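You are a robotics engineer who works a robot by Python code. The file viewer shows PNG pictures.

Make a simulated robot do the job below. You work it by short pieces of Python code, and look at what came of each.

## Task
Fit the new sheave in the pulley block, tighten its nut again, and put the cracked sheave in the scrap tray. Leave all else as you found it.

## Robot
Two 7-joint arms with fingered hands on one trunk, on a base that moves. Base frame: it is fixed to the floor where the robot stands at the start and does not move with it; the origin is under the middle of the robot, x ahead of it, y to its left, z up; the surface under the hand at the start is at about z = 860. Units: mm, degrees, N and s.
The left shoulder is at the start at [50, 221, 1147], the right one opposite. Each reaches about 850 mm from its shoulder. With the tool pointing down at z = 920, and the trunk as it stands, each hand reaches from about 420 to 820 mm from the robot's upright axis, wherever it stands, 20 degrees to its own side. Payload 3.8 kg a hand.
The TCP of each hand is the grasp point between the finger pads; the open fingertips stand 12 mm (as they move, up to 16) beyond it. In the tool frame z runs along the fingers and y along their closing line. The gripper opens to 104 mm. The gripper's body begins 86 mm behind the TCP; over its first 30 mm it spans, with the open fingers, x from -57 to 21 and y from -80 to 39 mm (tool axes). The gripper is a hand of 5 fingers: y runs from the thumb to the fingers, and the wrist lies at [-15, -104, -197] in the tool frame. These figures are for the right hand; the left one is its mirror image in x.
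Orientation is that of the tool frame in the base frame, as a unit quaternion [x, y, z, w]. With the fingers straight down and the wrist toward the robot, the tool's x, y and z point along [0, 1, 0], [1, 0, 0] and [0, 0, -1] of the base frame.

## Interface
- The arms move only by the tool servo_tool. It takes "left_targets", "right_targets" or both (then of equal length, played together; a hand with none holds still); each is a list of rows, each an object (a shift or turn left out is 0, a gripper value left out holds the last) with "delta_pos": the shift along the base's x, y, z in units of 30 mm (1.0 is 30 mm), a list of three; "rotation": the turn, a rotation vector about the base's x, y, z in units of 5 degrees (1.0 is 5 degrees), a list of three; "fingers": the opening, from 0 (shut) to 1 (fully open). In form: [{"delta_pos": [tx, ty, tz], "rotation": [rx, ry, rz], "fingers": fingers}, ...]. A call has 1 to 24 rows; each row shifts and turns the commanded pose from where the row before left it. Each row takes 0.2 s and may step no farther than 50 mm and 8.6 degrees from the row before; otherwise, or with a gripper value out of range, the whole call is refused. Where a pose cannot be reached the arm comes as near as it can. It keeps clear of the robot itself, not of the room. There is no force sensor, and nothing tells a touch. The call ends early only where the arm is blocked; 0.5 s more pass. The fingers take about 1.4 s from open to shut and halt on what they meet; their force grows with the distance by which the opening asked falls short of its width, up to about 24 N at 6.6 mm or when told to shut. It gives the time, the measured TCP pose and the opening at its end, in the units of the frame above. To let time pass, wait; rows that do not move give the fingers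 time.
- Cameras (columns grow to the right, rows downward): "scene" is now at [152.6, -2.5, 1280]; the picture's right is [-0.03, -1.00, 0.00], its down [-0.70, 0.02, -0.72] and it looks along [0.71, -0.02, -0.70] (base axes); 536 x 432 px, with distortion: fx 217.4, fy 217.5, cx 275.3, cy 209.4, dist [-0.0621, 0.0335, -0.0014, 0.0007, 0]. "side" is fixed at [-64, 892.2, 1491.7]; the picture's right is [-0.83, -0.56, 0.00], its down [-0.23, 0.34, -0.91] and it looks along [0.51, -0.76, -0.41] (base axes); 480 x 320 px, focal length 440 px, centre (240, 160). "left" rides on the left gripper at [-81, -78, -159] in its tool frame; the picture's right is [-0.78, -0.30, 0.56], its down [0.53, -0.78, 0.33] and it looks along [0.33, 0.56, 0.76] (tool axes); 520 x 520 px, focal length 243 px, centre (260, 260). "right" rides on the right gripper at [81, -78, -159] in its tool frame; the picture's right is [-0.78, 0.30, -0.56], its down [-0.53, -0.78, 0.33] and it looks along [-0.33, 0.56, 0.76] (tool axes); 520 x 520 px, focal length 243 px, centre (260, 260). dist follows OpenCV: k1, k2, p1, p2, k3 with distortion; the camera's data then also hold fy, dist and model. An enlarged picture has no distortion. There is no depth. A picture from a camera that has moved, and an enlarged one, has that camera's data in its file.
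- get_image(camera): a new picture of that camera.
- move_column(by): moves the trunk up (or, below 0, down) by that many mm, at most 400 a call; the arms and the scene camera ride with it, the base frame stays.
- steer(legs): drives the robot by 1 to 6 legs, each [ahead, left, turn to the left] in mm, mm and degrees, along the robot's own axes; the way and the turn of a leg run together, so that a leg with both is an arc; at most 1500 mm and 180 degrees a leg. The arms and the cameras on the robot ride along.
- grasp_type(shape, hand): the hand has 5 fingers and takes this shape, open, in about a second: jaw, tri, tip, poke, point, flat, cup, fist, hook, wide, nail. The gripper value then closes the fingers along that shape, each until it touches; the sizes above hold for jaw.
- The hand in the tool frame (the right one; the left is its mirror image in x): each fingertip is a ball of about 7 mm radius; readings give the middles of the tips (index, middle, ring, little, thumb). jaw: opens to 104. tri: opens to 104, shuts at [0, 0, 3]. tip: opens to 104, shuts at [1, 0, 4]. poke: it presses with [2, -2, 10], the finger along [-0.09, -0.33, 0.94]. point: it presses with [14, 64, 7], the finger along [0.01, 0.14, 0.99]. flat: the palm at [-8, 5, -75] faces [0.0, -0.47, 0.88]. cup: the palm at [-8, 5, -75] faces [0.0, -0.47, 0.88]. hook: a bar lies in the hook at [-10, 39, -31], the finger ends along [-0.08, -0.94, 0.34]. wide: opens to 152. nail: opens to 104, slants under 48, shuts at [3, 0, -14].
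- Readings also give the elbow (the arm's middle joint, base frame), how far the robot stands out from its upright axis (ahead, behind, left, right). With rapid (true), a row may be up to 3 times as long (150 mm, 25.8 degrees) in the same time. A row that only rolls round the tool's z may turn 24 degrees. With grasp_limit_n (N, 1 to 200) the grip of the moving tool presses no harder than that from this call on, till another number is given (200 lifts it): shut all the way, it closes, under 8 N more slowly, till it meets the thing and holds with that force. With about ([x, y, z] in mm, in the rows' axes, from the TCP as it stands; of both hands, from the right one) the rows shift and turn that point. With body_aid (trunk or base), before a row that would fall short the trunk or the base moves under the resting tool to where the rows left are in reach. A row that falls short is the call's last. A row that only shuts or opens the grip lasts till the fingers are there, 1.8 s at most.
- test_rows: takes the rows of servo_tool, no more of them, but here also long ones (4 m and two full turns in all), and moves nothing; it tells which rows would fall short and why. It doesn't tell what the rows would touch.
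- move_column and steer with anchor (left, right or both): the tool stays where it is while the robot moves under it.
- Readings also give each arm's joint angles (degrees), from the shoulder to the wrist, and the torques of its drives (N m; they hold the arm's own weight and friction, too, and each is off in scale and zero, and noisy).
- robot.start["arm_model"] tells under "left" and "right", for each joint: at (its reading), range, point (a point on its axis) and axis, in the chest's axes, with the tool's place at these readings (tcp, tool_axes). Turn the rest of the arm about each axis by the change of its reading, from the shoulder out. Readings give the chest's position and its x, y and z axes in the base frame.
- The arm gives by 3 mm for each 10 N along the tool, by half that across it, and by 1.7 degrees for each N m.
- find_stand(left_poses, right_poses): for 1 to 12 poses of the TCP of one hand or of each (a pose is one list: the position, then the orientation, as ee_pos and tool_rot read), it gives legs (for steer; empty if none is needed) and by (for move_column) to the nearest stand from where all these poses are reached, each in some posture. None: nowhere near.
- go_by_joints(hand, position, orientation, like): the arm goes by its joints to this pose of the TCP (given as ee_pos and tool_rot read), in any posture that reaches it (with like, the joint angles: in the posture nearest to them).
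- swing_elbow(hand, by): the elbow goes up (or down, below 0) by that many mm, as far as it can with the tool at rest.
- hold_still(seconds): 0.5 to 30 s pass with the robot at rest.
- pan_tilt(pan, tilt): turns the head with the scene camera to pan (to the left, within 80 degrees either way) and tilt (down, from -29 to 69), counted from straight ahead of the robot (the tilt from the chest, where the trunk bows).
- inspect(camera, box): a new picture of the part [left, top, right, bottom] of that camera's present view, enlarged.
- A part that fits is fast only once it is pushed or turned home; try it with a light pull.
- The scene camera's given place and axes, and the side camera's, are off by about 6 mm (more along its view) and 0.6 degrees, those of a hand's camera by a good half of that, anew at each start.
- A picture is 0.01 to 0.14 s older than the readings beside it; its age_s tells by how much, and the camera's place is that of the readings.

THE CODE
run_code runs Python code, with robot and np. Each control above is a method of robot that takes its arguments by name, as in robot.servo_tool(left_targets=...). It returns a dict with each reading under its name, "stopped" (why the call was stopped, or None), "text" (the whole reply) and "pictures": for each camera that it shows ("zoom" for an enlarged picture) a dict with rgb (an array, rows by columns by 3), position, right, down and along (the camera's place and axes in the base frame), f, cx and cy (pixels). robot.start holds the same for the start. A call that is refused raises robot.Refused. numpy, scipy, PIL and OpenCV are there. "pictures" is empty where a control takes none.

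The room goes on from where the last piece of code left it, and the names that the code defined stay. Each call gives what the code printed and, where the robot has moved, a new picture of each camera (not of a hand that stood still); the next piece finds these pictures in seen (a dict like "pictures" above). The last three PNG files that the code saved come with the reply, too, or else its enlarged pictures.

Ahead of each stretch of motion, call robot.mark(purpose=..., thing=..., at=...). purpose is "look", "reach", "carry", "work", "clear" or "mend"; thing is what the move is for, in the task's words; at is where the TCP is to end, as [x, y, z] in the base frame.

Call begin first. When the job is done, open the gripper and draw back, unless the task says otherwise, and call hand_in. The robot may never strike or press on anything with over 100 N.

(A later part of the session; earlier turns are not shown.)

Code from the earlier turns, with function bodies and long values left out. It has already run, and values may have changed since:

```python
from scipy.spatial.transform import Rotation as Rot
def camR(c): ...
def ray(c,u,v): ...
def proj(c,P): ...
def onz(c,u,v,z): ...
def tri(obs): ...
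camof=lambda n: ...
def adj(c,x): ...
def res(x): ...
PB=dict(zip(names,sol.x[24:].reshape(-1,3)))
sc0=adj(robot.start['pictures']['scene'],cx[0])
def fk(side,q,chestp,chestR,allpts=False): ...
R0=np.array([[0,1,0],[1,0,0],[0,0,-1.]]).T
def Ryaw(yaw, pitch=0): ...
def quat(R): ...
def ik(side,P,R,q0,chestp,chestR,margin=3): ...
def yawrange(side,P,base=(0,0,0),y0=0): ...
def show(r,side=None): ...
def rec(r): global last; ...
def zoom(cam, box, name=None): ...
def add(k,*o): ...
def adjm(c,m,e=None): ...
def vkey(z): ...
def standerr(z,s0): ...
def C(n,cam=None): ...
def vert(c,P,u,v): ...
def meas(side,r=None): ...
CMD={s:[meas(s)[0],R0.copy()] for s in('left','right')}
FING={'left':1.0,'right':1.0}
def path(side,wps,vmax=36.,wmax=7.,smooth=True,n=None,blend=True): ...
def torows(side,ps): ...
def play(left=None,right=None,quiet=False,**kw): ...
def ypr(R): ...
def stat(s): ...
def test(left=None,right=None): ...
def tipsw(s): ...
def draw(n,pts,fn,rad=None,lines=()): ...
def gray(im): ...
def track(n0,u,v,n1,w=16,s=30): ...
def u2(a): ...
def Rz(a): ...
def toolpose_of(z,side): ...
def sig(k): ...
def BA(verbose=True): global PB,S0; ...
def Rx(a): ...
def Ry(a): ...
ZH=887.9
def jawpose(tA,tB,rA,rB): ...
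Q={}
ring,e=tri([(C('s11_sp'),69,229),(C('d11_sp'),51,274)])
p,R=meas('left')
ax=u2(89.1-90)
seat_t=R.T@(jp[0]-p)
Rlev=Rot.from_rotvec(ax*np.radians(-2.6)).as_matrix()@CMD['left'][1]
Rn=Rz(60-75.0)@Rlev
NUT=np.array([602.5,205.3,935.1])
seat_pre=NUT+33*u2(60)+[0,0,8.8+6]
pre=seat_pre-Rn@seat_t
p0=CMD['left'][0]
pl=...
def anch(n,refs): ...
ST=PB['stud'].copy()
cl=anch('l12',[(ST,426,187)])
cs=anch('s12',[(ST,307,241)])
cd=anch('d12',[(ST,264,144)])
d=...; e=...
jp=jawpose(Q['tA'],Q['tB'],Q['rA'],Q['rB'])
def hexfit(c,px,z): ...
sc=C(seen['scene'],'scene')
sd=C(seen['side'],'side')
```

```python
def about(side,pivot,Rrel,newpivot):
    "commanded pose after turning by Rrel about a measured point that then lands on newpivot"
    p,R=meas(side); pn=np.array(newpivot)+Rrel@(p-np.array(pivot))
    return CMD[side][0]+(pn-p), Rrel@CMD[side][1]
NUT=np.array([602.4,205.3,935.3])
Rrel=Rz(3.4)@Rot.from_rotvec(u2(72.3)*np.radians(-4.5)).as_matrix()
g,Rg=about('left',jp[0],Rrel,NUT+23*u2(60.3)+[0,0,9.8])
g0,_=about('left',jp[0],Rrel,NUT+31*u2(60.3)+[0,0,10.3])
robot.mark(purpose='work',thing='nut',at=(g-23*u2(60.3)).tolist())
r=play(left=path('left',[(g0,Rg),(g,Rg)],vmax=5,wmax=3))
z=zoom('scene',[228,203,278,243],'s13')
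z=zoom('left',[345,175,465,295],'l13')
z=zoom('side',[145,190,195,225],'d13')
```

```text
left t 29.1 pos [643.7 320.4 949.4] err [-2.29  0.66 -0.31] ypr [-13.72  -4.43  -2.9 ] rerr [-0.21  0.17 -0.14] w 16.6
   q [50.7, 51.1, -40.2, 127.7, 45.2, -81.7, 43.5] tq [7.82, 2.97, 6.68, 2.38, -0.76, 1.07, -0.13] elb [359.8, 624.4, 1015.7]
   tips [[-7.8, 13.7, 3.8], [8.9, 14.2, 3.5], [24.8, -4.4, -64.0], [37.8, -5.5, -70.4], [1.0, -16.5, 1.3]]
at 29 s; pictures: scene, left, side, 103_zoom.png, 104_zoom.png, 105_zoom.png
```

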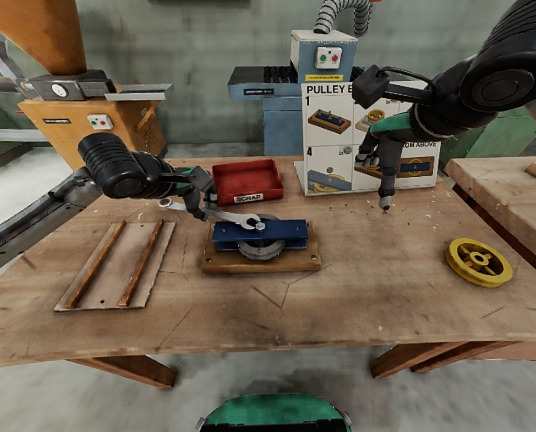

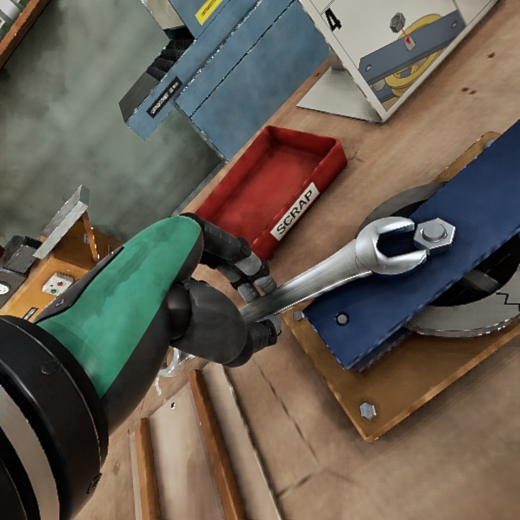

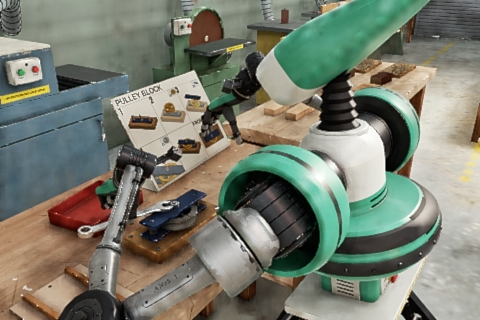

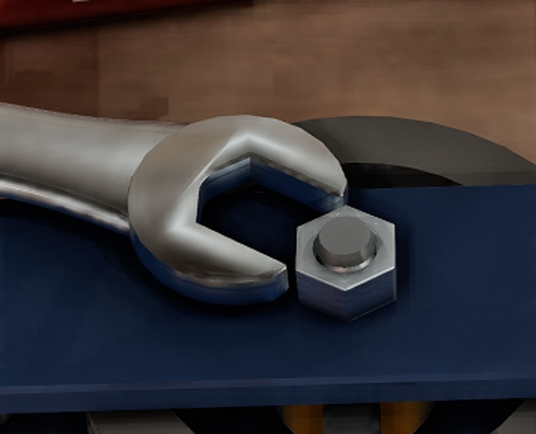

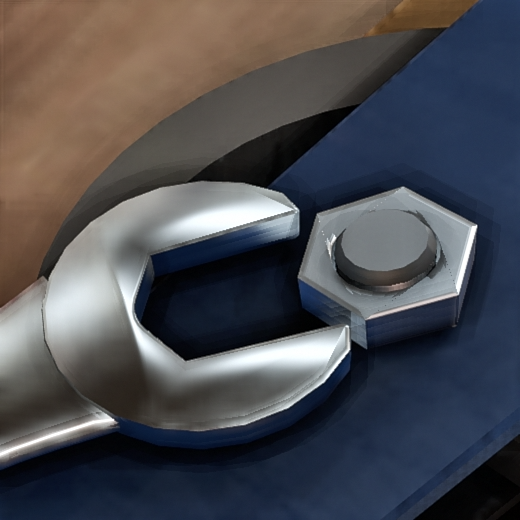

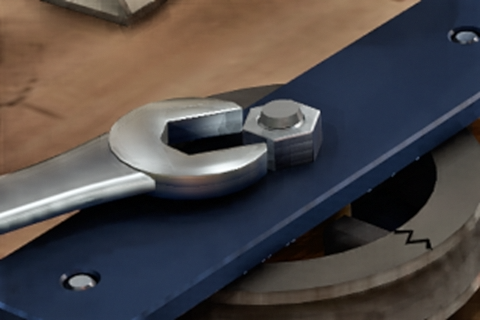

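```python
cl=anch('l13',[(ST,385,240)]); cs=anch('s13',[(ST,344,236)]); cd=anch('d13',[(ST,281,108)])
for nm,a,b,d in [('tA',(297,209),(343,196),(242,110)),('tB',(346,324),(283,267),(265,143)),('rA',(150,255),(250,156),(168,121)),('rB',(186,361),(197,222),(190,154))]:
    Q[nm],e=tri([(cl,*a),(cs,*b),(cd,*d)]); print(nm,Q[nm],e)
jp=jawpose(Q['tA'],Q['tB'],Q['rA'],Q['rB']); print(jp)
a=60.3
for k in Q: print(k,'along',(Q[k]-NUT)@u2(a),'lat',(Q[k]-NUT)@u2(a+90))
```

```text
tA [616.74 205.95 944.07] [0.0, 0.3, 0.3]
tB [598.21 216.92 944.98] [0.3, 0.2, 0.2]
rA [626.02 224.72 946.5 ] [0.1, 0.3, 0.2]
rB [608.94 234.31 946.37] [0.2, 0.1, 0.1]
(array([614.82, 224.72, 945.93]), np.float64(61.00359824702228), np.float64(21.53944304267707), np.float64(19.589017163761714))
tA along 7.673147628869679 lat -12.130747058434201
tB along 8.022242384098739 lat 9.397842199706439
rA along 28.568518167449845 lat -10.893118806908014
rB along 28.438740630447956 lat 8.695305245825294
at 29 s; pictures: none, as the robot has not moved
```

```python
g=CMD['left'][0]+1.2*u2(150.3)-23.3*u2(60.3)+[0,0,-0.6]
g0=CMD['left'][0]+1.2*u2(150.3)-3*u2(60.3)+[0,0,-0.3]
r=play(left=path('left',[(g0,None),(g,None)],vmax=5))
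z=zoom('left',[345,175,465,295],'l14')
def arc(side,center,ang,step=3.,dz=0.):
    p,R=CMD[side]; n=max(1,int(np.ceil(abs(ang)/step))); c=np.array(center,float)
    return [(c+Rz(ang*i/n)@(p-c)+[0,0,dz*i/n],Rz(ang*i/n)@R,FING[side]) for i in range(1,n+1)]
def cmdcenter(side,P): return np.array(P)+(CMD[side][0]-meas(side)[0])
CC=cmdcenter('left',NUT); print(CC)
```

```text
left t 30.7 pos [632.3 303.5 948.3] err [-1.11  3.4  -0.81] ypr [-13.73  -4.32  -2.67] rerr [ 0.04  0.22 -0.13] w 16.7
   q [51.0, 48.8, -42.0, 129.7, 42.6, -84.4, 46.3] tq [7.2, 1.3, 6.12, 3.32, -0.28, 1.63, -0.04] elb [365.6, 614.7, 1007.9]
   tips [[-7.8, 13.7, 3.8], [8.9, 14.2, 3.5], [24.8, -4.4, -64.0], [37.8, -5.5, -70.4], [0.0, -15.8, 2.5]]
[603.51 201.9  936.11]
at 31 s; pictures: scene, left, side, 108_zoom.png
```

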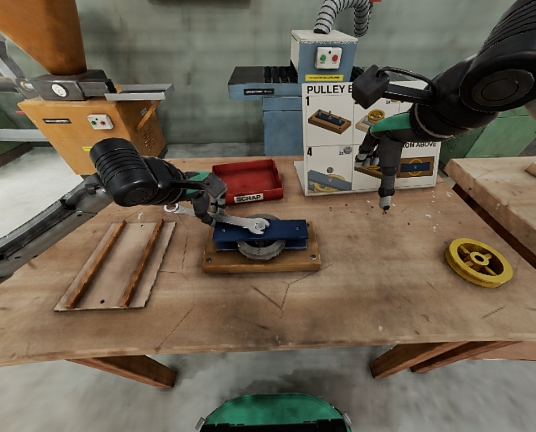

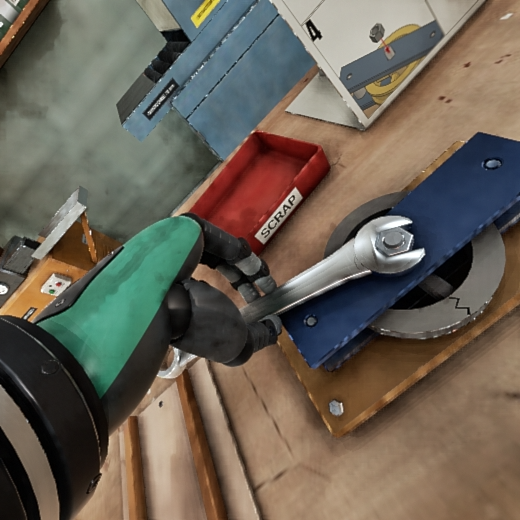

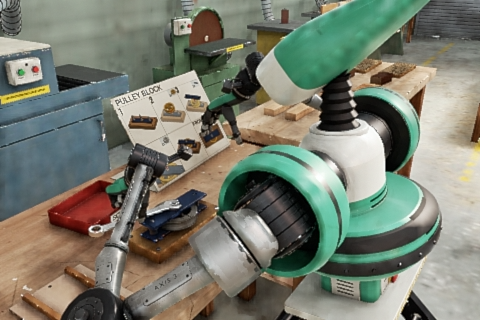

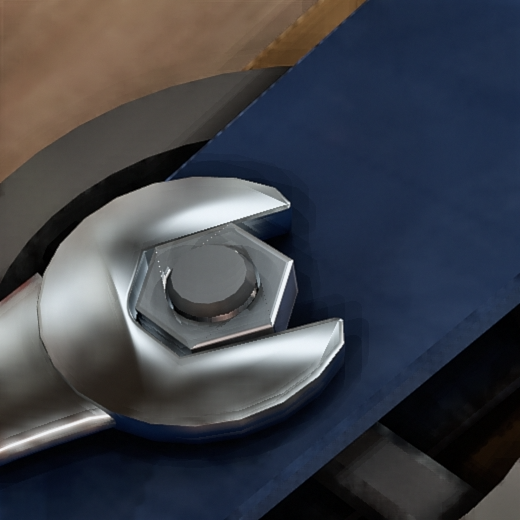

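```python
CC=np.array([604.8,204.3,935.3])
robot.mark(purpose='work',thing='nut',at=arc('left',CC,10)[-1][0].tolist())
r=play(left=arc('left',CC,10,step=2))
z=zoom('left',[235,175,465,355],'l15')
z=zoom('scene',[228,203,278,243],'s15')
```

```text
left t 32.0 pos [614.2 307.  949.1] err [-2.14  3.39 -0.01] ypr [-3.7  -4.71 -2.69] rerr [-0.04 -0.16 -0.11] w 16.3
   q [50.5, 47.4, -43.4, 134.3, 35.6, -92.8, 57.6] tq [6.95, 0.18, 5.44, 3.46, -0.4, 1.73, 0.01] elb [366.0, 608.6, 1003.7]
   tips [[-7.8, 13.7, 3.8], [8.9, 14.2, 3.5], [24.8, -4.4, -64.0], [37.8, -5.5, -70.4], [0.9, -15.8, 3.1]]
at 32 s; pictures: scene, left, side, 111_zoom.png, 112_zoom.png
```

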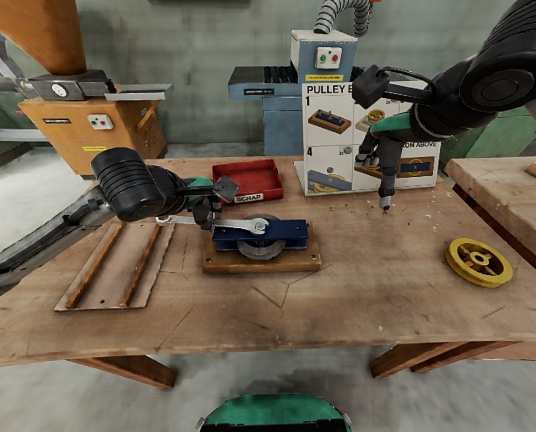

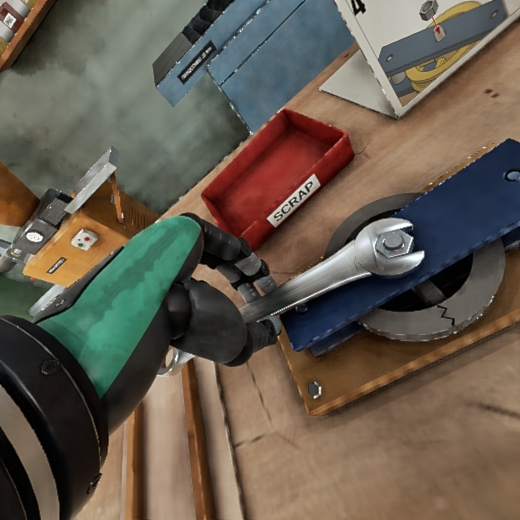

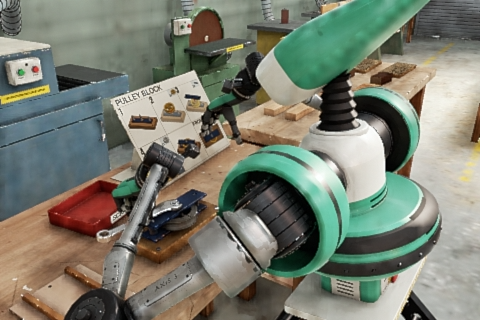

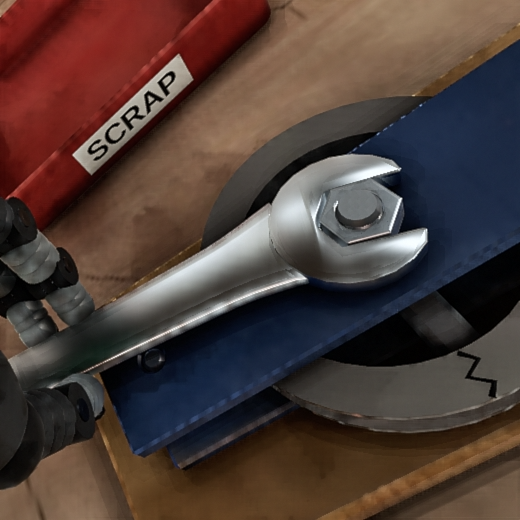

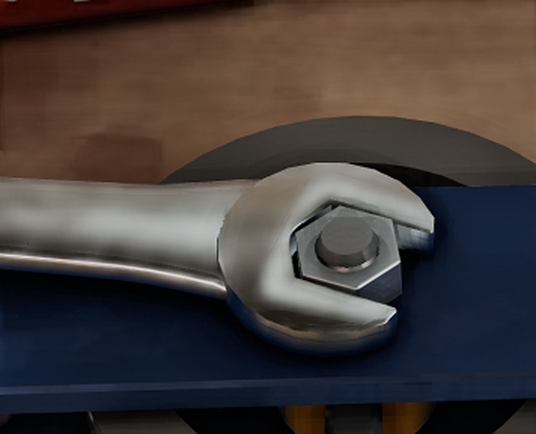

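```python
cs=anch('s15',[(ST,346,236)])
print(hexfit(cs,[(341,206),(392,221),(401,259),(355,290),(302,275),(296,234)],945))
pl=arc('left',CC,45,step=4.5)
test(left=pl)
robot.mark(purpose='work',thing='nut',at=pl[-1][0].tolist())
r=play(left=pl)
z=zoom('left',[345,175,465,295],'l16')
z=zoom('scene',[228,203,278,243],'s16')
```

```text
(array([602.88, 205.16, 945.  ]), np.float64(10.886492757908776), np.float64(9.01738592754096))
every row is in reach
left fingertips at the last pose, as now bent (base frame): [[557.0, 288.0, 947.0], [546.0, 300.0, 946.0], [515.0, 299.0, 1013.0], [506.0, 308.0, 1018.0], [528.0, 274.0, 945.0]]
left t 34.6 pos [539.3 284.3 948.4] err [-3.44  1.62 -0.71] ypr [41.64 -4.56 -2.6 ] rerr [0.05 0.03 0.24] w 15.0
   q [102.6, 34.4, -96.0, 135.0, 61.3, -115.6, 137.3] tq [8.06, -0.13, 6.81, -0.97, -1.07, -0.8, -0.1] elb [465.4, 549.9, 1164.7]
   tips [[-7.8, 13.7, 3.8], [8.6, 14.1, 5.3], [24.8, -4.4, -64.0], [37.8, -5.5, -70.4], [-1.1, -16.3, 3.3]]
at 35 s; pictures: scene, left, side, 116_zoom.png, 117_zoom.png
```

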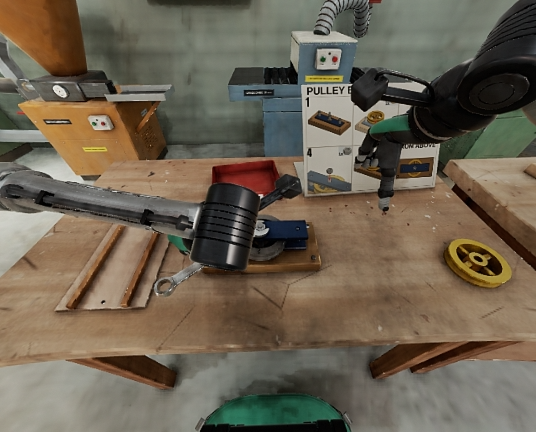

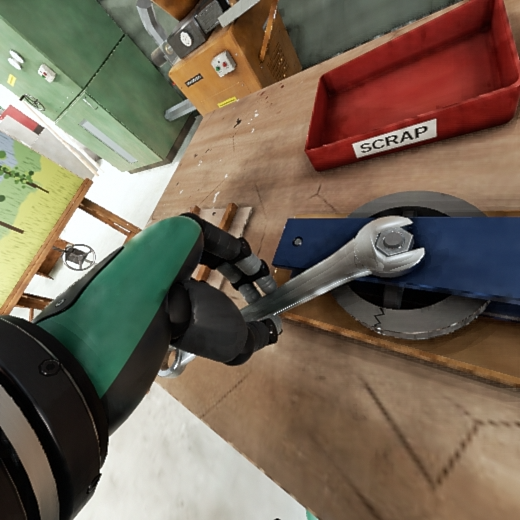

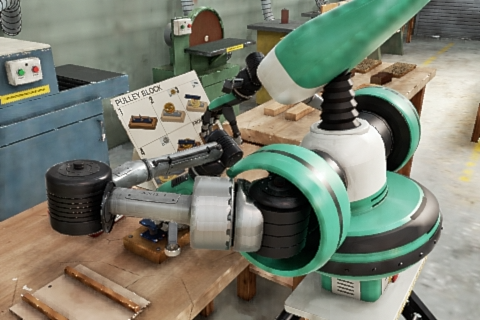

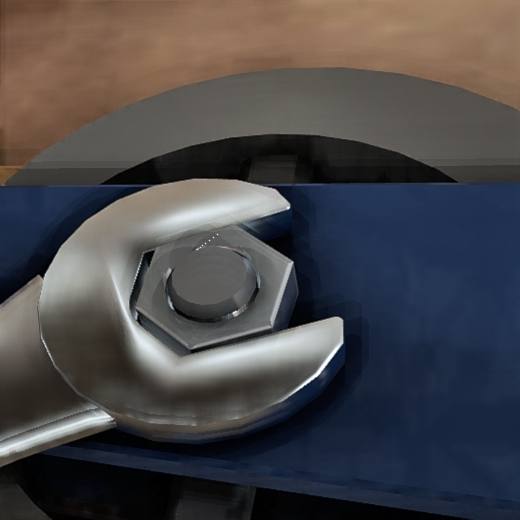

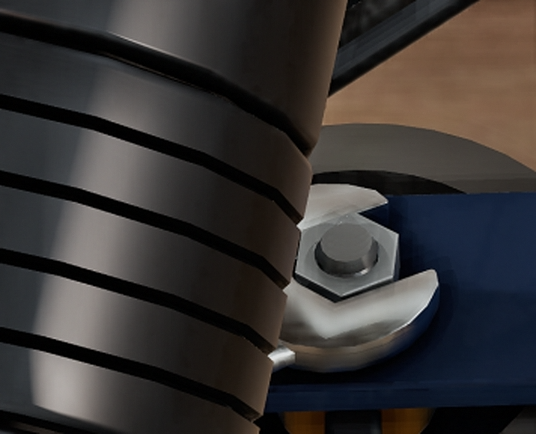

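```python
z=zoom('left',[235,255,335,355],'l16_f')
cl=anch('l16',[(ST,211,275)])
hx=hexfit(cl,[(226,223),(292,261),(272,328),(191,349),(135,311),(152,249)],945); print(hx)
sc=C(seen['scene'],'scene'); sd=C(seen['side'],'side')
print('card',tri([(sc0,237,70),(C(robot.start['pictures']['side'],'side'),112,98)]),tri([(sc0,245,167),(C(robot.start['pictures']['side'],'side'),158,190)]),tri([(sc0,364,68),(C(robot.start['pictures']['side'],'side'),195,70)]))
p,R=CMD['left']
test(left=path('left',[(p+24*u2(115.5)+[0,0,2],None),(p+45*u2(110)+[0,0,20],Rz(-8)@R),([600,450,960],Rz(-35)@R)],vmax=15))
CMD['right']=[meas('right')[0],R0.copy()]
for y0,y1 in[(-94.7,145.3),(-34.7,205.3),(-34.7,145.3)]:
    ps=[(np.array([602.4,205.3,990]),Ryaw(y0/2),1),(np.array([602.4,205.3,947]),Ryaw(y0),1)]+[(np.array([602.4,205.3,947]),Ryaw(y0+20*i),1) for i in range(1,int(round((y1-y0)/20))+1)]
    print(y0,y1); test(right=ps)
```

```text
(array([602.55, 206.  , 945.  ]), np.float64(10.941434606338527), np.float64(-2.915288920471665))
card (array([ 925.27,   93.64, 1131.7 ]), [1.1, 1.1]) (array([782.88,  82.6 , 870.88]), [1.9, 1.9]) (array([ 957.44, -316.2 , 1130.23]), [1.5, 1.5])
left hand would fall short: row 4, 5, 6, 7, 10 (row 4: joint 4 at its end (1 is at the shoulder); short by 4.0 mm and 1.0 degrees; another posture of the arm reaches the last pose; with body_aid the robot looks for a place from which the rows are in reach)
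left fingertips at the last pose, as now bent (base frame): [[613.0, 445.0, 958.0], [611.0, 462.0, 956.0], [586.0, 479.0, 1024.0], [583.0, 491.0, 1029.0], [582.0, 450.0, 956.0]]
-94.7 145.3
right hand would fall short: row 5, 6, 7, 8, 9, 10, 11, 12, 13, 14 (row 5: the arm would meet the other arm; short by 1.0 mm and 12.0 degrees; another posture of the arm reaches the last pose; with body_aid the robot looks for a place from which the rows are in reach)
right fingertips at the last pose, as now bent (base frame): [[551.0, 233.0, 945.0], [560.0, 248.0, 944.0], [569.0, 262.0, 948.0], [580.0, 273.0, 967.0], [650.0, 172.0, 946.0]]
-34.7 205.3
right hand would fall short: row 2, 3, 4, 5, 6, 7, 8, 9, 10, 11, 12, 13, 14 (row 2: the arm would meet the other arm; short by 40.0 mm and 17.0 degrees; another posture of the arm reaches the last pose; with body_aid the robot looks for a place from which the rows are in reach)
right fingertips at the last pose, as now bent (base frame): [[552.0, 175.0, 945.0], [544.0, 190.0, 944.0], [537.0, 205.0, 948.0], [532.0, 220.0, 967.0], [655.0, 230.0, 946.0]]
-34.7 145.3
right hand would fall short: row 2, 3, 4, 5, 6, 7, 8, 9, 10, 11 (row 2: the arm would meet the other arm; short by 40.0 mm and 17.0 degrees; another posture of the arm reaches the last pose; with body_aid the robot looks for a place from which the rows are in reach)
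right fingertips at the last pose, as now bent (base frame): [[551.0, 233.0, 945.0], [560.0, 248.0, 944.0], [569.0, 262.0, 948.0], [580.0, 273.0, 967.0], [650.0, 172.0, 946.0]]
at 35 s; pictures: scene, side, 119_zoom.png
```

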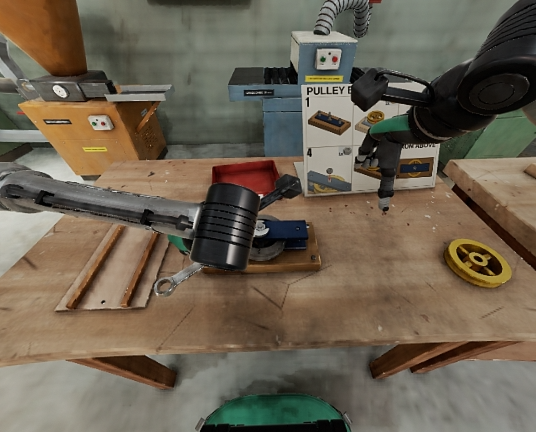

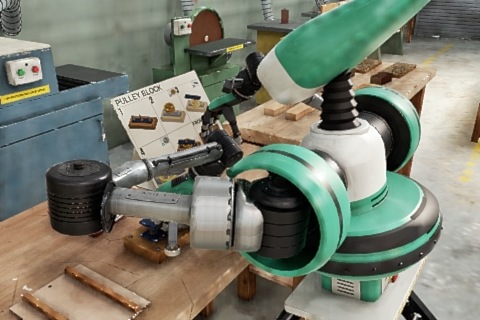

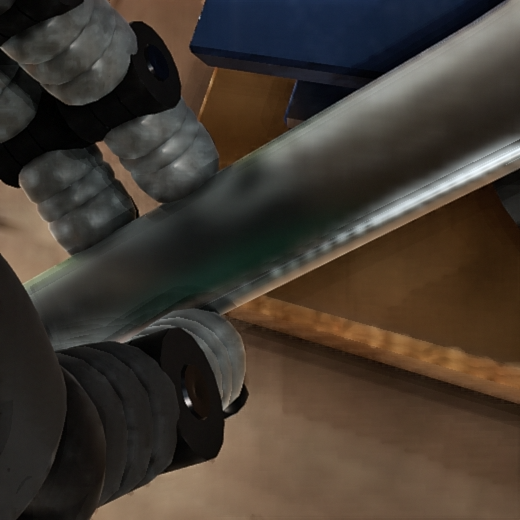

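```python
p,R=CMD['left']
hax=u2(129.5)
Rb=Rot.from_rotvec(hax*np.radians(7)).as_matrix()@R
print(ypr(R),ypr(Rb))
pl=path('left',[(p,Rb)],wmax=3.5,smooth=False)
save=CMD['left'];CMD['left']=list(pl[-1][:2])
pl+=path('left',[(p+20*u2(116)+[0,0,1],None),(p+26*u2(110)+[0,0,14],Rz(-3)@Rb),([585,335,968],Rz(-26)@Rb),([640,410,968],Rz(-41)@Rb),([632,495,935],Ryaw(0)),([630.5,511,897],Ryaw(0))],vmax=22,wmax=7)
CMD['left']=save
print(len(pl)); test(left=pl)
```

```text
[41.4  -4.55 -2.65] [41.4   2.45 -2.42]
20
every row is in reach
left fingertips at the last pose, as now bent (base frame): [[643.0, 504.0, 894.0], [643.0, 521.0, 893.0], [625.0, 537.0, 963.0], [624.0, 549.0, 969.0], [613.0, 512.0, 895.0]]
at 35 s; pictures: scene, side
```

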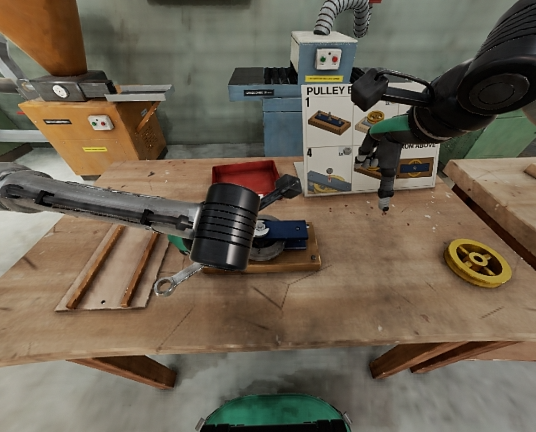

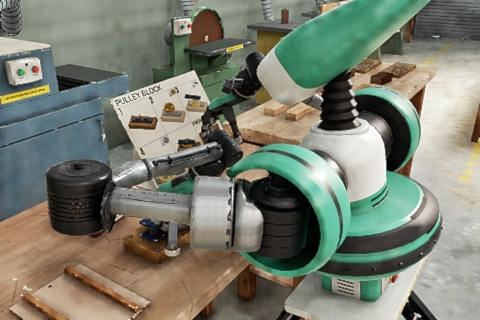

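```python
robot.mark(purpose='carry',thing='spanner',at=[630.5,511,897])
r=play(left=pl[:2])
z=zoom('left',[235,255,335,355],'l17_f')
z=zoom('left',[345,175,465,295],'l17')
```

```text
left t 35.7 pos [539.6 284.8 948.9] err [-3.14  2.12 -0.21] ypr [41.33  0.1  -2.56] rerr [-0.04 -0.05 -0.07] w 14.9
   q [106.3, 37.1, -97.3, 134.7, 66.2, -109.6, 135.9] tq [7.66, -0.84, 6.29, -1.36, -1.05, -0.57, -0.03] elb [457.5, 562.5, 1178.4]
   tips [[-7.8, 13.7, 3.8], [8.6, 14.1, 5.3], [24.8, -4.4, -64.0], [37.8, -5.5, -70.4], [-1.1, -16.3, 3.3]]
at 36 s; pictures: scene, left, side, 128_zoom.png, 129_zoom.png
```

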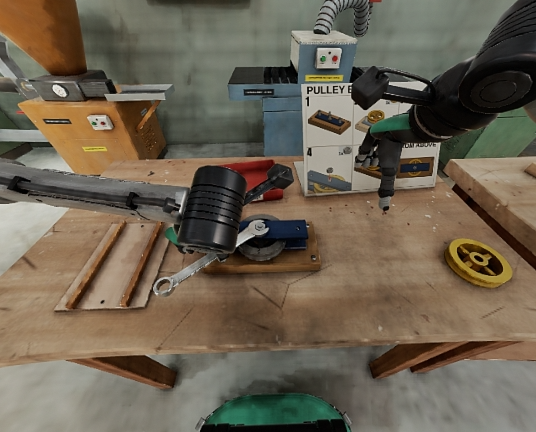

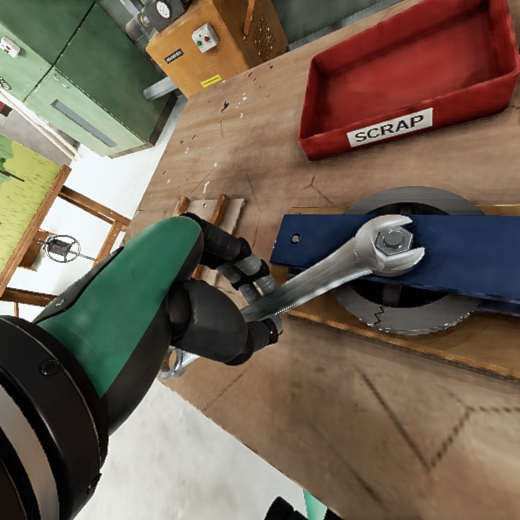

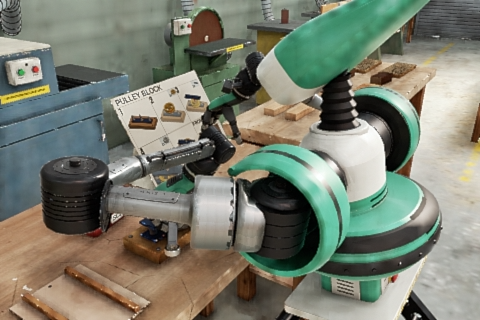

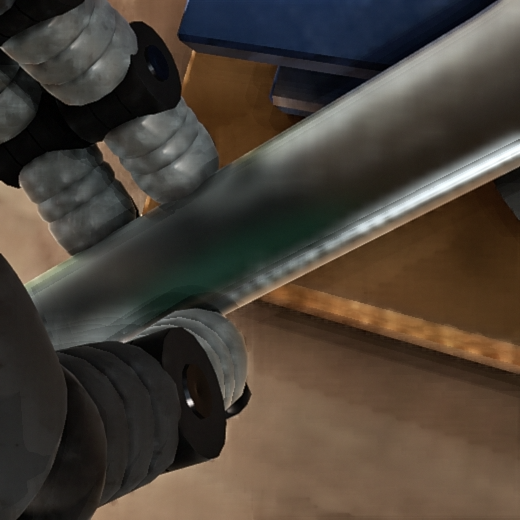

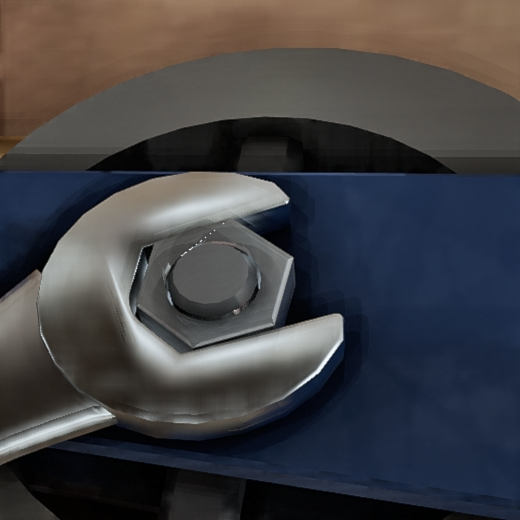

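```python
r=play(left=pl[2:])
z=zoom('scene',[70,200,190,262],'s18_sp')
z=zoom('left',[235,255,335,355],'l18_f')
z=zoom('scene',[243,210,279,240],'s18_nut')
```

```text
left t 39.8 pos [627.8 512.6 898. ] err [-2.7  1.6  1. ] ypr [ 0.32  0.16 -0.16] rerr [-0.16  0.16  0.32] w 0.0
   q [98.4, 87.8, -100.4, 124.4, 57.9, -54.0, 47.8] tq [4.48, -0.14, 6.48, 0.48, -0.52, 0.54, -0.13] elb [249.5, 695.1, 1145.2]
   tips [[-9.5, 7.1, 3.4], [9.0, 4.4, 3.7], [25.0, -6.3, -55.9], [35.3, -7.9, -62.5], [0.2, -9.4, 3.6]]
at 40 s; pictures: scene, left, side, 132_zoom.png, 133_zoom.png, 134_zoom.png
```

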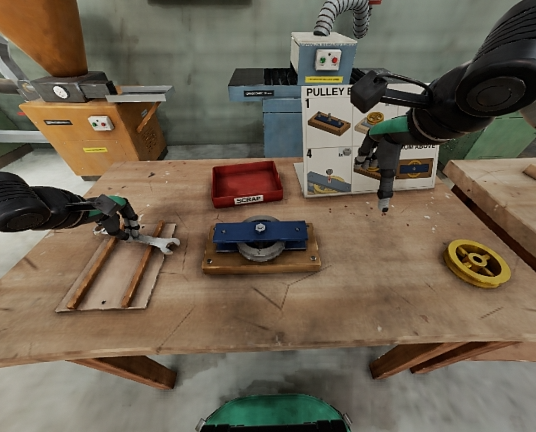

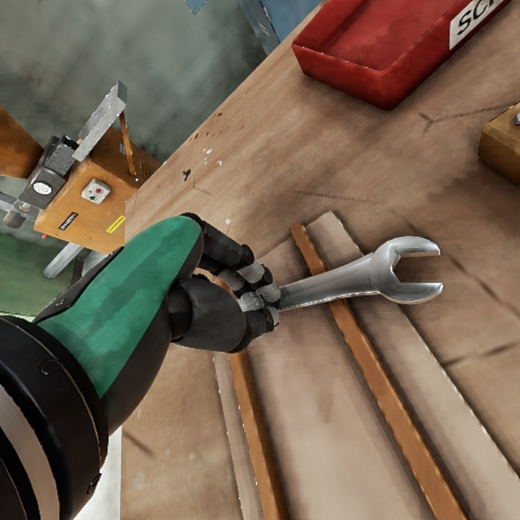

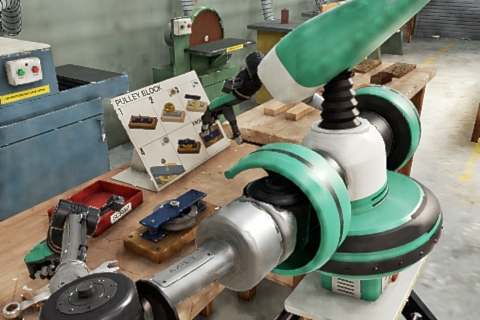

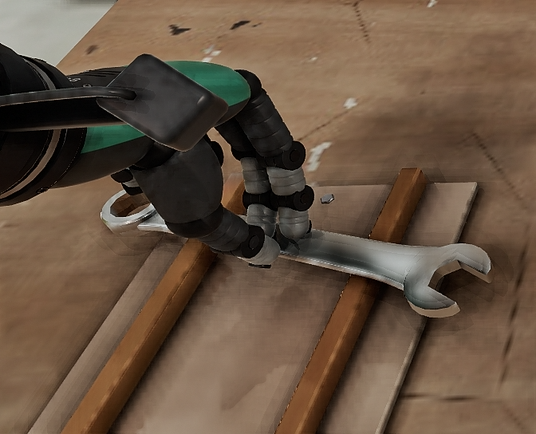

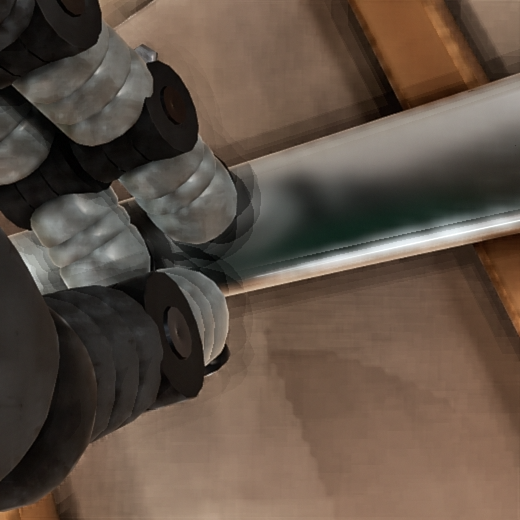

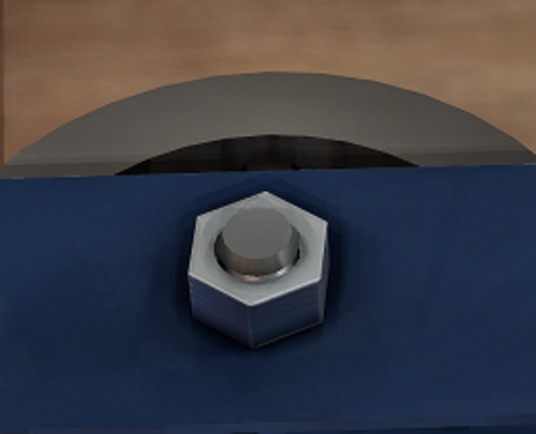

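```python
cs=anch('s18_nut',[(ST,256,233)])
hx=hexfit(cs,[(266,191),(328,222),(320,281),(250,306),(189,273),(197,216)],945); print(hx)
c=C('s18_sp'); print('spanner',[onz(c,u,v,z_) for u,v,z_ in[(487,274,ZH),(456,303,ZH),(132,203,890.5)]])
robot.mark(purpose='clear',thing='spanner',at=[625,511,985])
r=play(left=path('left',[([630.5,511,915],None,0.05),([625,511,985],None,0.62)],vmax=25))
robot.mark(purpose='reach',thing='nut',at=[602.4,205.3,947])
r=rec(robot.grasp_type(shape='tri',hand='right')); stat('right')
for y0,y1 in[(-93,147),(-33,207),(-33,147)]:
    ps=[(np.array([602.4,205.3,1000]),Ryaw(y0/2),1),(np.array([602.4,205.3,947]),Ryaw(y0),1)]+[(np.array([602.4,205.3,947]),Ryaw(y0+20*i),1) for i in range(1,int(round((y1-y0)/20))+1)]
    print(y0,y1); test(right=ps)
```

```text
(array([602.92, 205.19, 945.  ]), np.float64(11.02545615518086), np.float64(-5.344734587974491))
spanner [array([604.29, 393.74, 887.9 ]), array([586.29, 404.33, 887.9 ]), array([657.87, 606.23, 890.5 ])]
left t 41.6 pos [623.8 511.4 985.6] err [-1.2  0.4  0.6] ypr [ 0.32  0.16 -0.16] rerr [-0.16  0.16  0.32] w 54.4
   q [104.6, 89.0, -90.3, 125.7, 70.6, -65.9, 41.2] tq [4.66, -1.28, 7.04, -1.06, -0.52, 0.87, -0.16] elb [238.7, 697.4, 1153.4]
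   tips [[-8.7, 36.9, 2.7], [9.4, 37.2, 3.6], [25.7, -7.7, -55.1], [35.3, -7.9, -62.5], [-0.5, -37.8, 3.0]]
right t 42.5 pos [ 606.5    4.6 1053.5] err [-0.9 -0.5  0.7] ypr [-0.08  0.    0.  ] rerr [ 0.    0.   -0.08] w 102.3
   q [69.6, 55.5, -39.4, 130.9, 59.9, -102.8, 56.3] tq [15.19, 1.53, 5.22, -0.03, -0.65, 0.44, -0.07] elb [375.5, -264.5, 1081.4]
   tips [[7.9, 58.0, 2.1], [-8.8, 58.8, 2.9], [-24.4, -8.3, -50.6], [-35.7, -10.0, -56.5], [0.1, -59.0, 1.9]]
-93 147
every row is in reach
right fingertips at the last pose, as now bent (base frame): [[549.0, 230.0, 945.0], [557.0, 245.0, 944.0], [622.0, 222.0, 998.0], [630.0, 230.0, 1004.0], [651.0, 173.0, 946.0]]
-33 207
every row is in reach
right fingertips at the last pose, as now bent (base frame): [[554.0, 172.0, 945.0], [545.0, 187.0, 944.0], [598.0, 231.0, 998.0], [594.0, 242.0, 1004.0], [654.0, 232.0, 946.0]]
-33 147
every row is in reach
right fingertips at the last pose, as now bent (base frame): [[549.0, 230.0, 945.0], [557.0, 245.0, 944.0], [622.0, 222.0, 998.0], [630.0, 230.0, 1004.0], [651.0, 173.0, 946.0]]
at 42 s; pictures: scene, left, side
```

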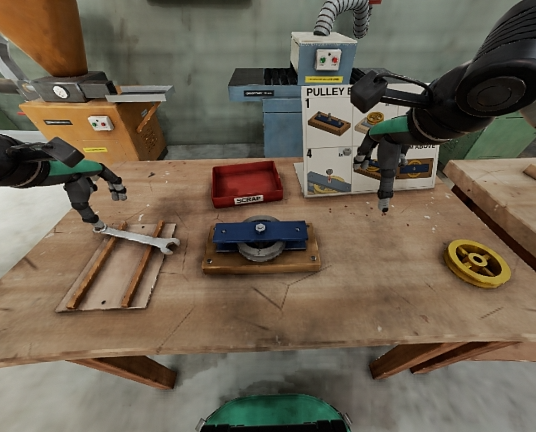

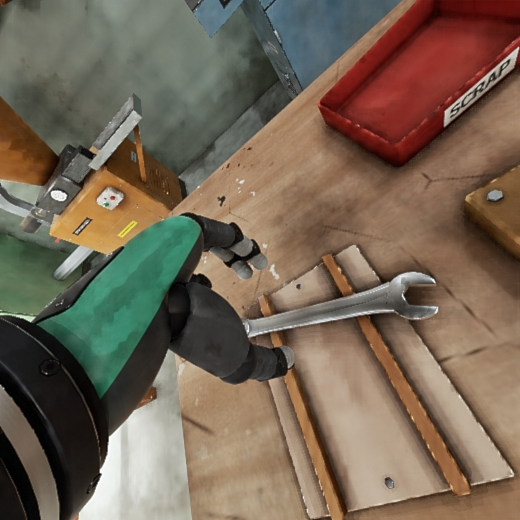

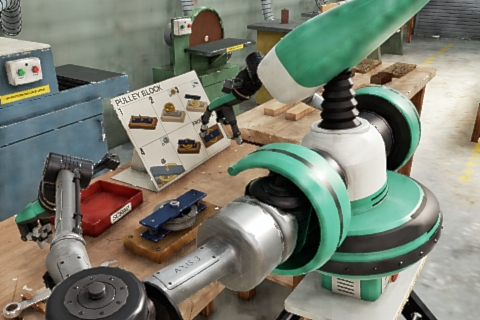

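```python
CMD['right']=[np.array([606.7,4.8,1053.4]),R0.copy()]
robot.mark(purpose='reach',thing='nut',at=[602.4,205.3,947])
pl=path('right',[([604,170,1005],Ryaw(-28),0.4),([602.4,205.3,968],Ryaw(-35.3),0.30)],vmax=34)
r=play(right=pl)
z=zoom('scene',[232,190,292,245],'s19')
z=zoom('right',[195,255,295,355],'r19')
z=zoom('side',[145,180,205,225],'d19')
T=tipsw('right')[[0,1,4]]
draw('s19',list(T)+[ST],'a.png',7);draw('r19',list(T)+[ST],'b.png',7);draw('d19',list(T)+[ST],'c.png',7)
```

```text
right t 44.8 pos [600.6 205.6 965.6] err [-1.8  0.3 -2.4] ypr [-35.49   0.26   0.  ] rerr [ 0.15  0.21 -0.19] w 31.8
   q [103.5, 13.8, -92.5, 107.3, 65.1, -109.6, 124.1] tq [18.24, 0.61, 6.32, -0.49, -0.7, -0.25, -0.07] elb [495.2, -74.4, 1175.4]
   tips [[8.8, 20.6, 4.0], [-8.2, 20.4, 3.4], [-24.7, -6.9, -56.0], [-35.5, -8.4, -62.3], [-0.7, -23.0, 1.7]]
at 45 s; pictures: scene, right, side, a.png, b.png, c.png
```

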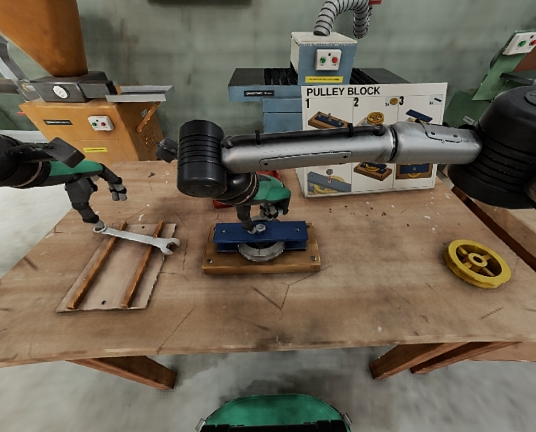

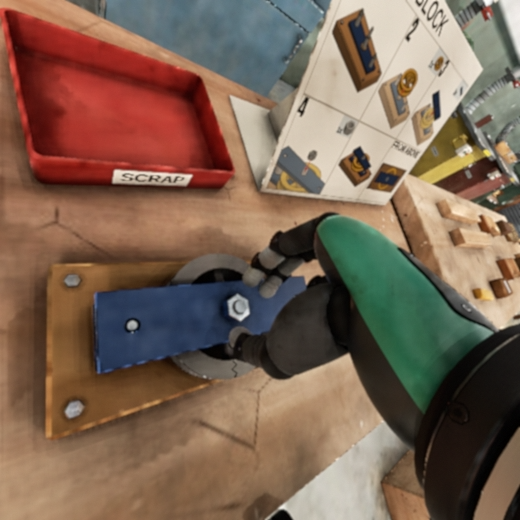

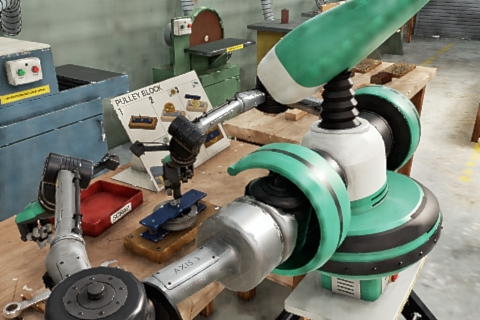

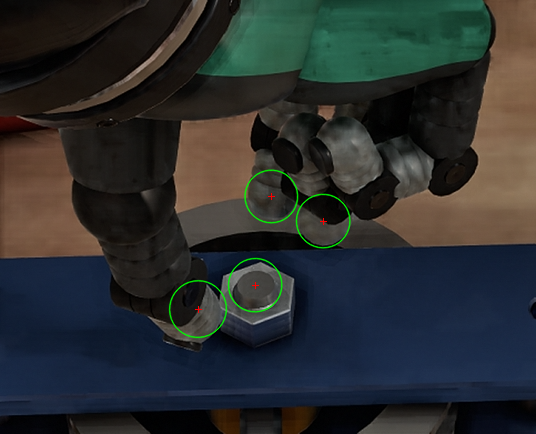

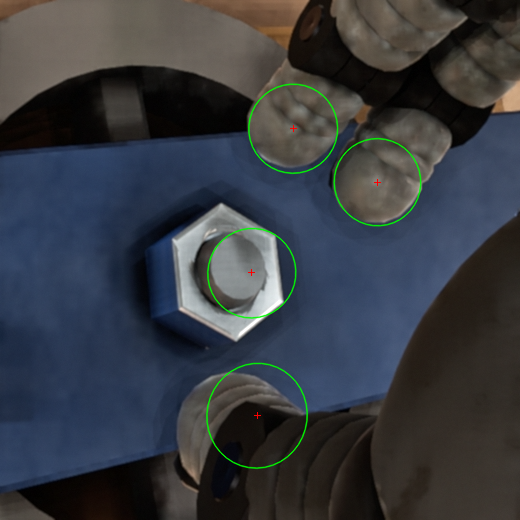

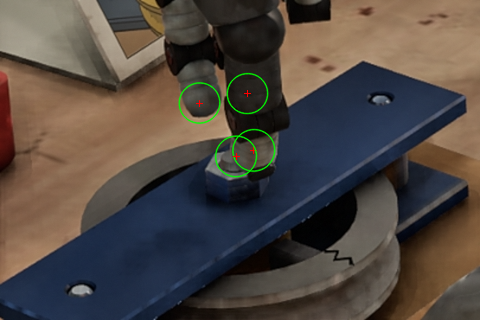

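```python
cs=anch('s19',[(ST,256,286)]); cr=anch('r19',[(ST,237,266)]); cd=anch('d19',[(PB['pinL'],81,289),(PB['pinR'],380,98)])
print('index',tri([(cs,272,197),(cr,292,124),(cd,201,99)]),T[0])
print('middle',tri([(cs,324,222),(cr,377,181)]),T[1])
print('thumb',tri([(cs,197,314),(cr,228,421),(cd,254,149)]),T[2])
print(hexfit(cr,[(222,203),(276,235),(286,309),(235,342),(179,313),(172,239)],945))
add('stud',('r19',237,266),('s19',256,286),('l12',426,187),('s12',307,241),('l16',211,275),('l13',385,240),('s13',344,236),('d13',281,108),('d12',264,144))
z=zoom('right',[50,255,210,430],'r19_bl')
```

```text
index (array([621.36, 200.47, 963.14]), [0.4, 0.8, 0.5]) [622.47 200.82 961.51]
middle (array([610.54, 186.83, 964.56]), [0.4, 0.4]) [612.44 187.09 962.11]
thumb (array([580.23, 219.48, 964.03]), [0.7, 1.1, 0.7]) [581.46 218.39 964.  ]
(array([601.97, 204.77, 945.  ]), np.float64(11.396777672598517), np.float64(-5.621809016782534))
at 45 s; pictures: 147_zoom.png
```

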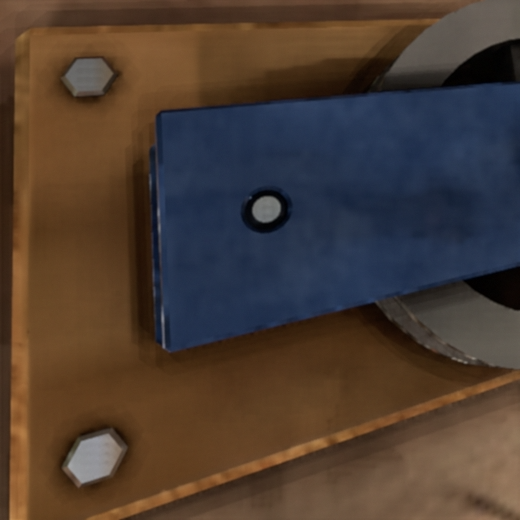

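```python
add('bBL',('r19_bl',89,76));add('bFL',('r19_bl',95,457));add('pinL',('r19_bl',267,209),('d19',81,289));add('pinR',('d19',380,98))
g=CMD['right'][0]+[3.8,-1.0,-20.3]; print(g)
pl=path('right',[(g+[0,0,9],None),(g,None,0.27)],vmax=8)
pl+=[(g,CMD['right'][1],0.0)]
r=play(right=pl,grasp_limit_n=10)
z=zoom('right',[215,255,305,345],'r20')
z=zoom('side',[150,185,200,225],'d20')
z=zoom('scene',[237,203,287,248],'s20')
```

```text
[606.2 204.3 947.7]
right t 47.2 pos [607.5 203.9 948. ] err [ 1.3 -0.4  0.3] ypr [-35.23   0.15  -0.05] rerr [0.05 0.15 0.07] w 12.2
   q [109.2, 13.1, -100.2, 106.5, 69.1, -102.2, 126.6] tq [18.08, -0.01, 5.89, -1.07, -0.48, -0.28, 0.01] elb [493.9, -71.0, 1196.8]
   tips [[9.3, 10.3, 3.3], [-8.5, 12.3, 5.0], [-24.7, -6.9, -56.0], [-37.1, -7.2, -61.4], [-0.3, -18.3, 2.4]]
at 47 s; pictures: scene, right, side, 149_zoom.png, 150_zoom.png, 151_zoom.png
```

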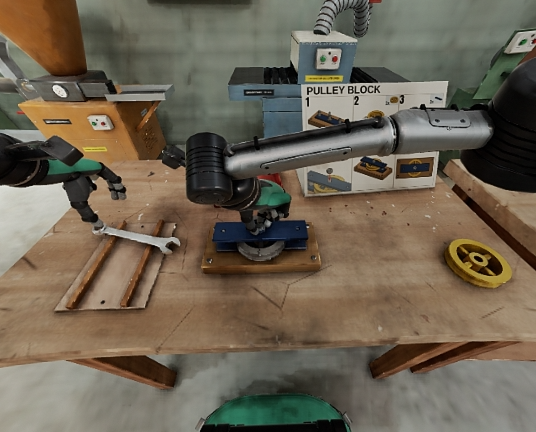

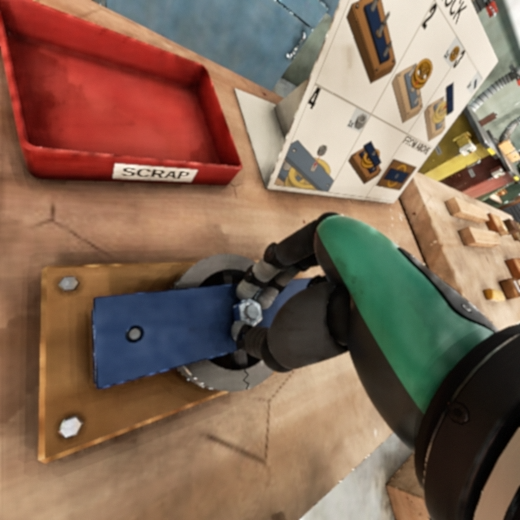

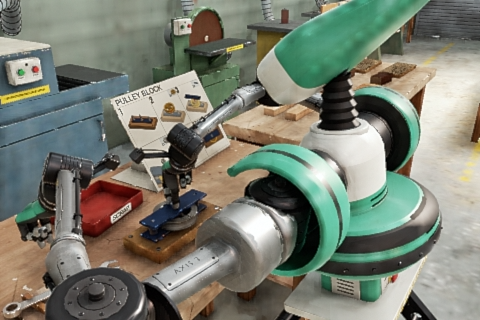

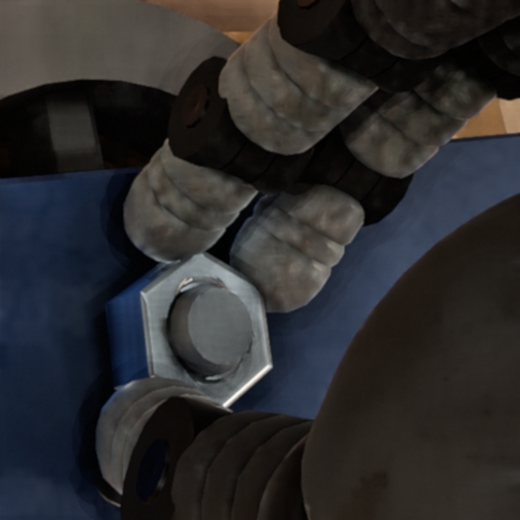

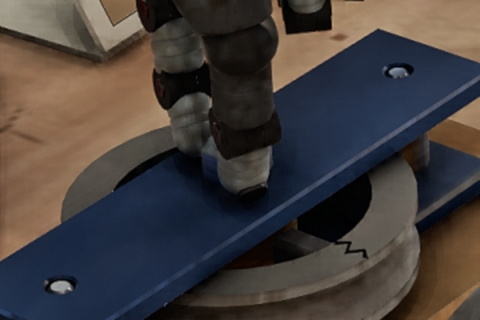

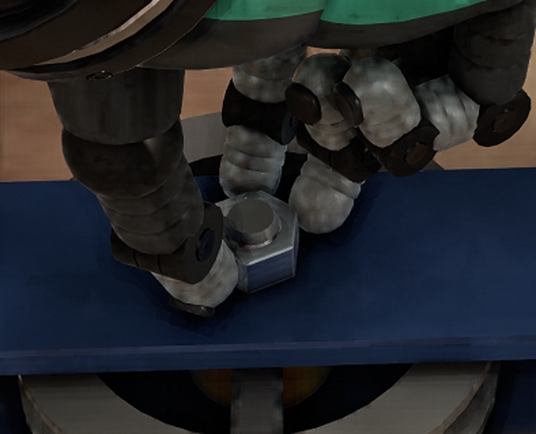

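```python
PIV=np.array([604.3,205.4,0])
robot.mark(purpose='work',thing='nut',at=[604,205,947])
pl=arc('right',PIV,90,step=15,dz=-0.8)
r=play(right=pl,rapid=True)
z=zoom('right',[215,255,305,345],'r21')
z=zoom('side',[150,185,200,225],'d21')
```

```text
right t 49.0 pos [605.  207.9 947.8] err [-0.4  0.6  0.9] ypr [54.72 -0.18 -0.18] rerr [ 0.04 -0.25  0.02] w 10.9
   q [109.4, 38.9, -102.5, 116.5, 78.1, -47.5, 29.3] tq [18.32, 0.67, 6.61, -2.55, -0.56, 0.38, -0.2] elb [450.3, -198.7, 1191.0]
   tips [[9.1, 7.8, 3.7], [-7.8, 11.1, 3.8], [-24.1, -5.5, -66.0], [-37.2, -6.4, -69.6], [1.8, -16.3, 3.3]]
at 49 s; pictures: scene, right, side, 154_zoom.png, 155_zoom.png
```

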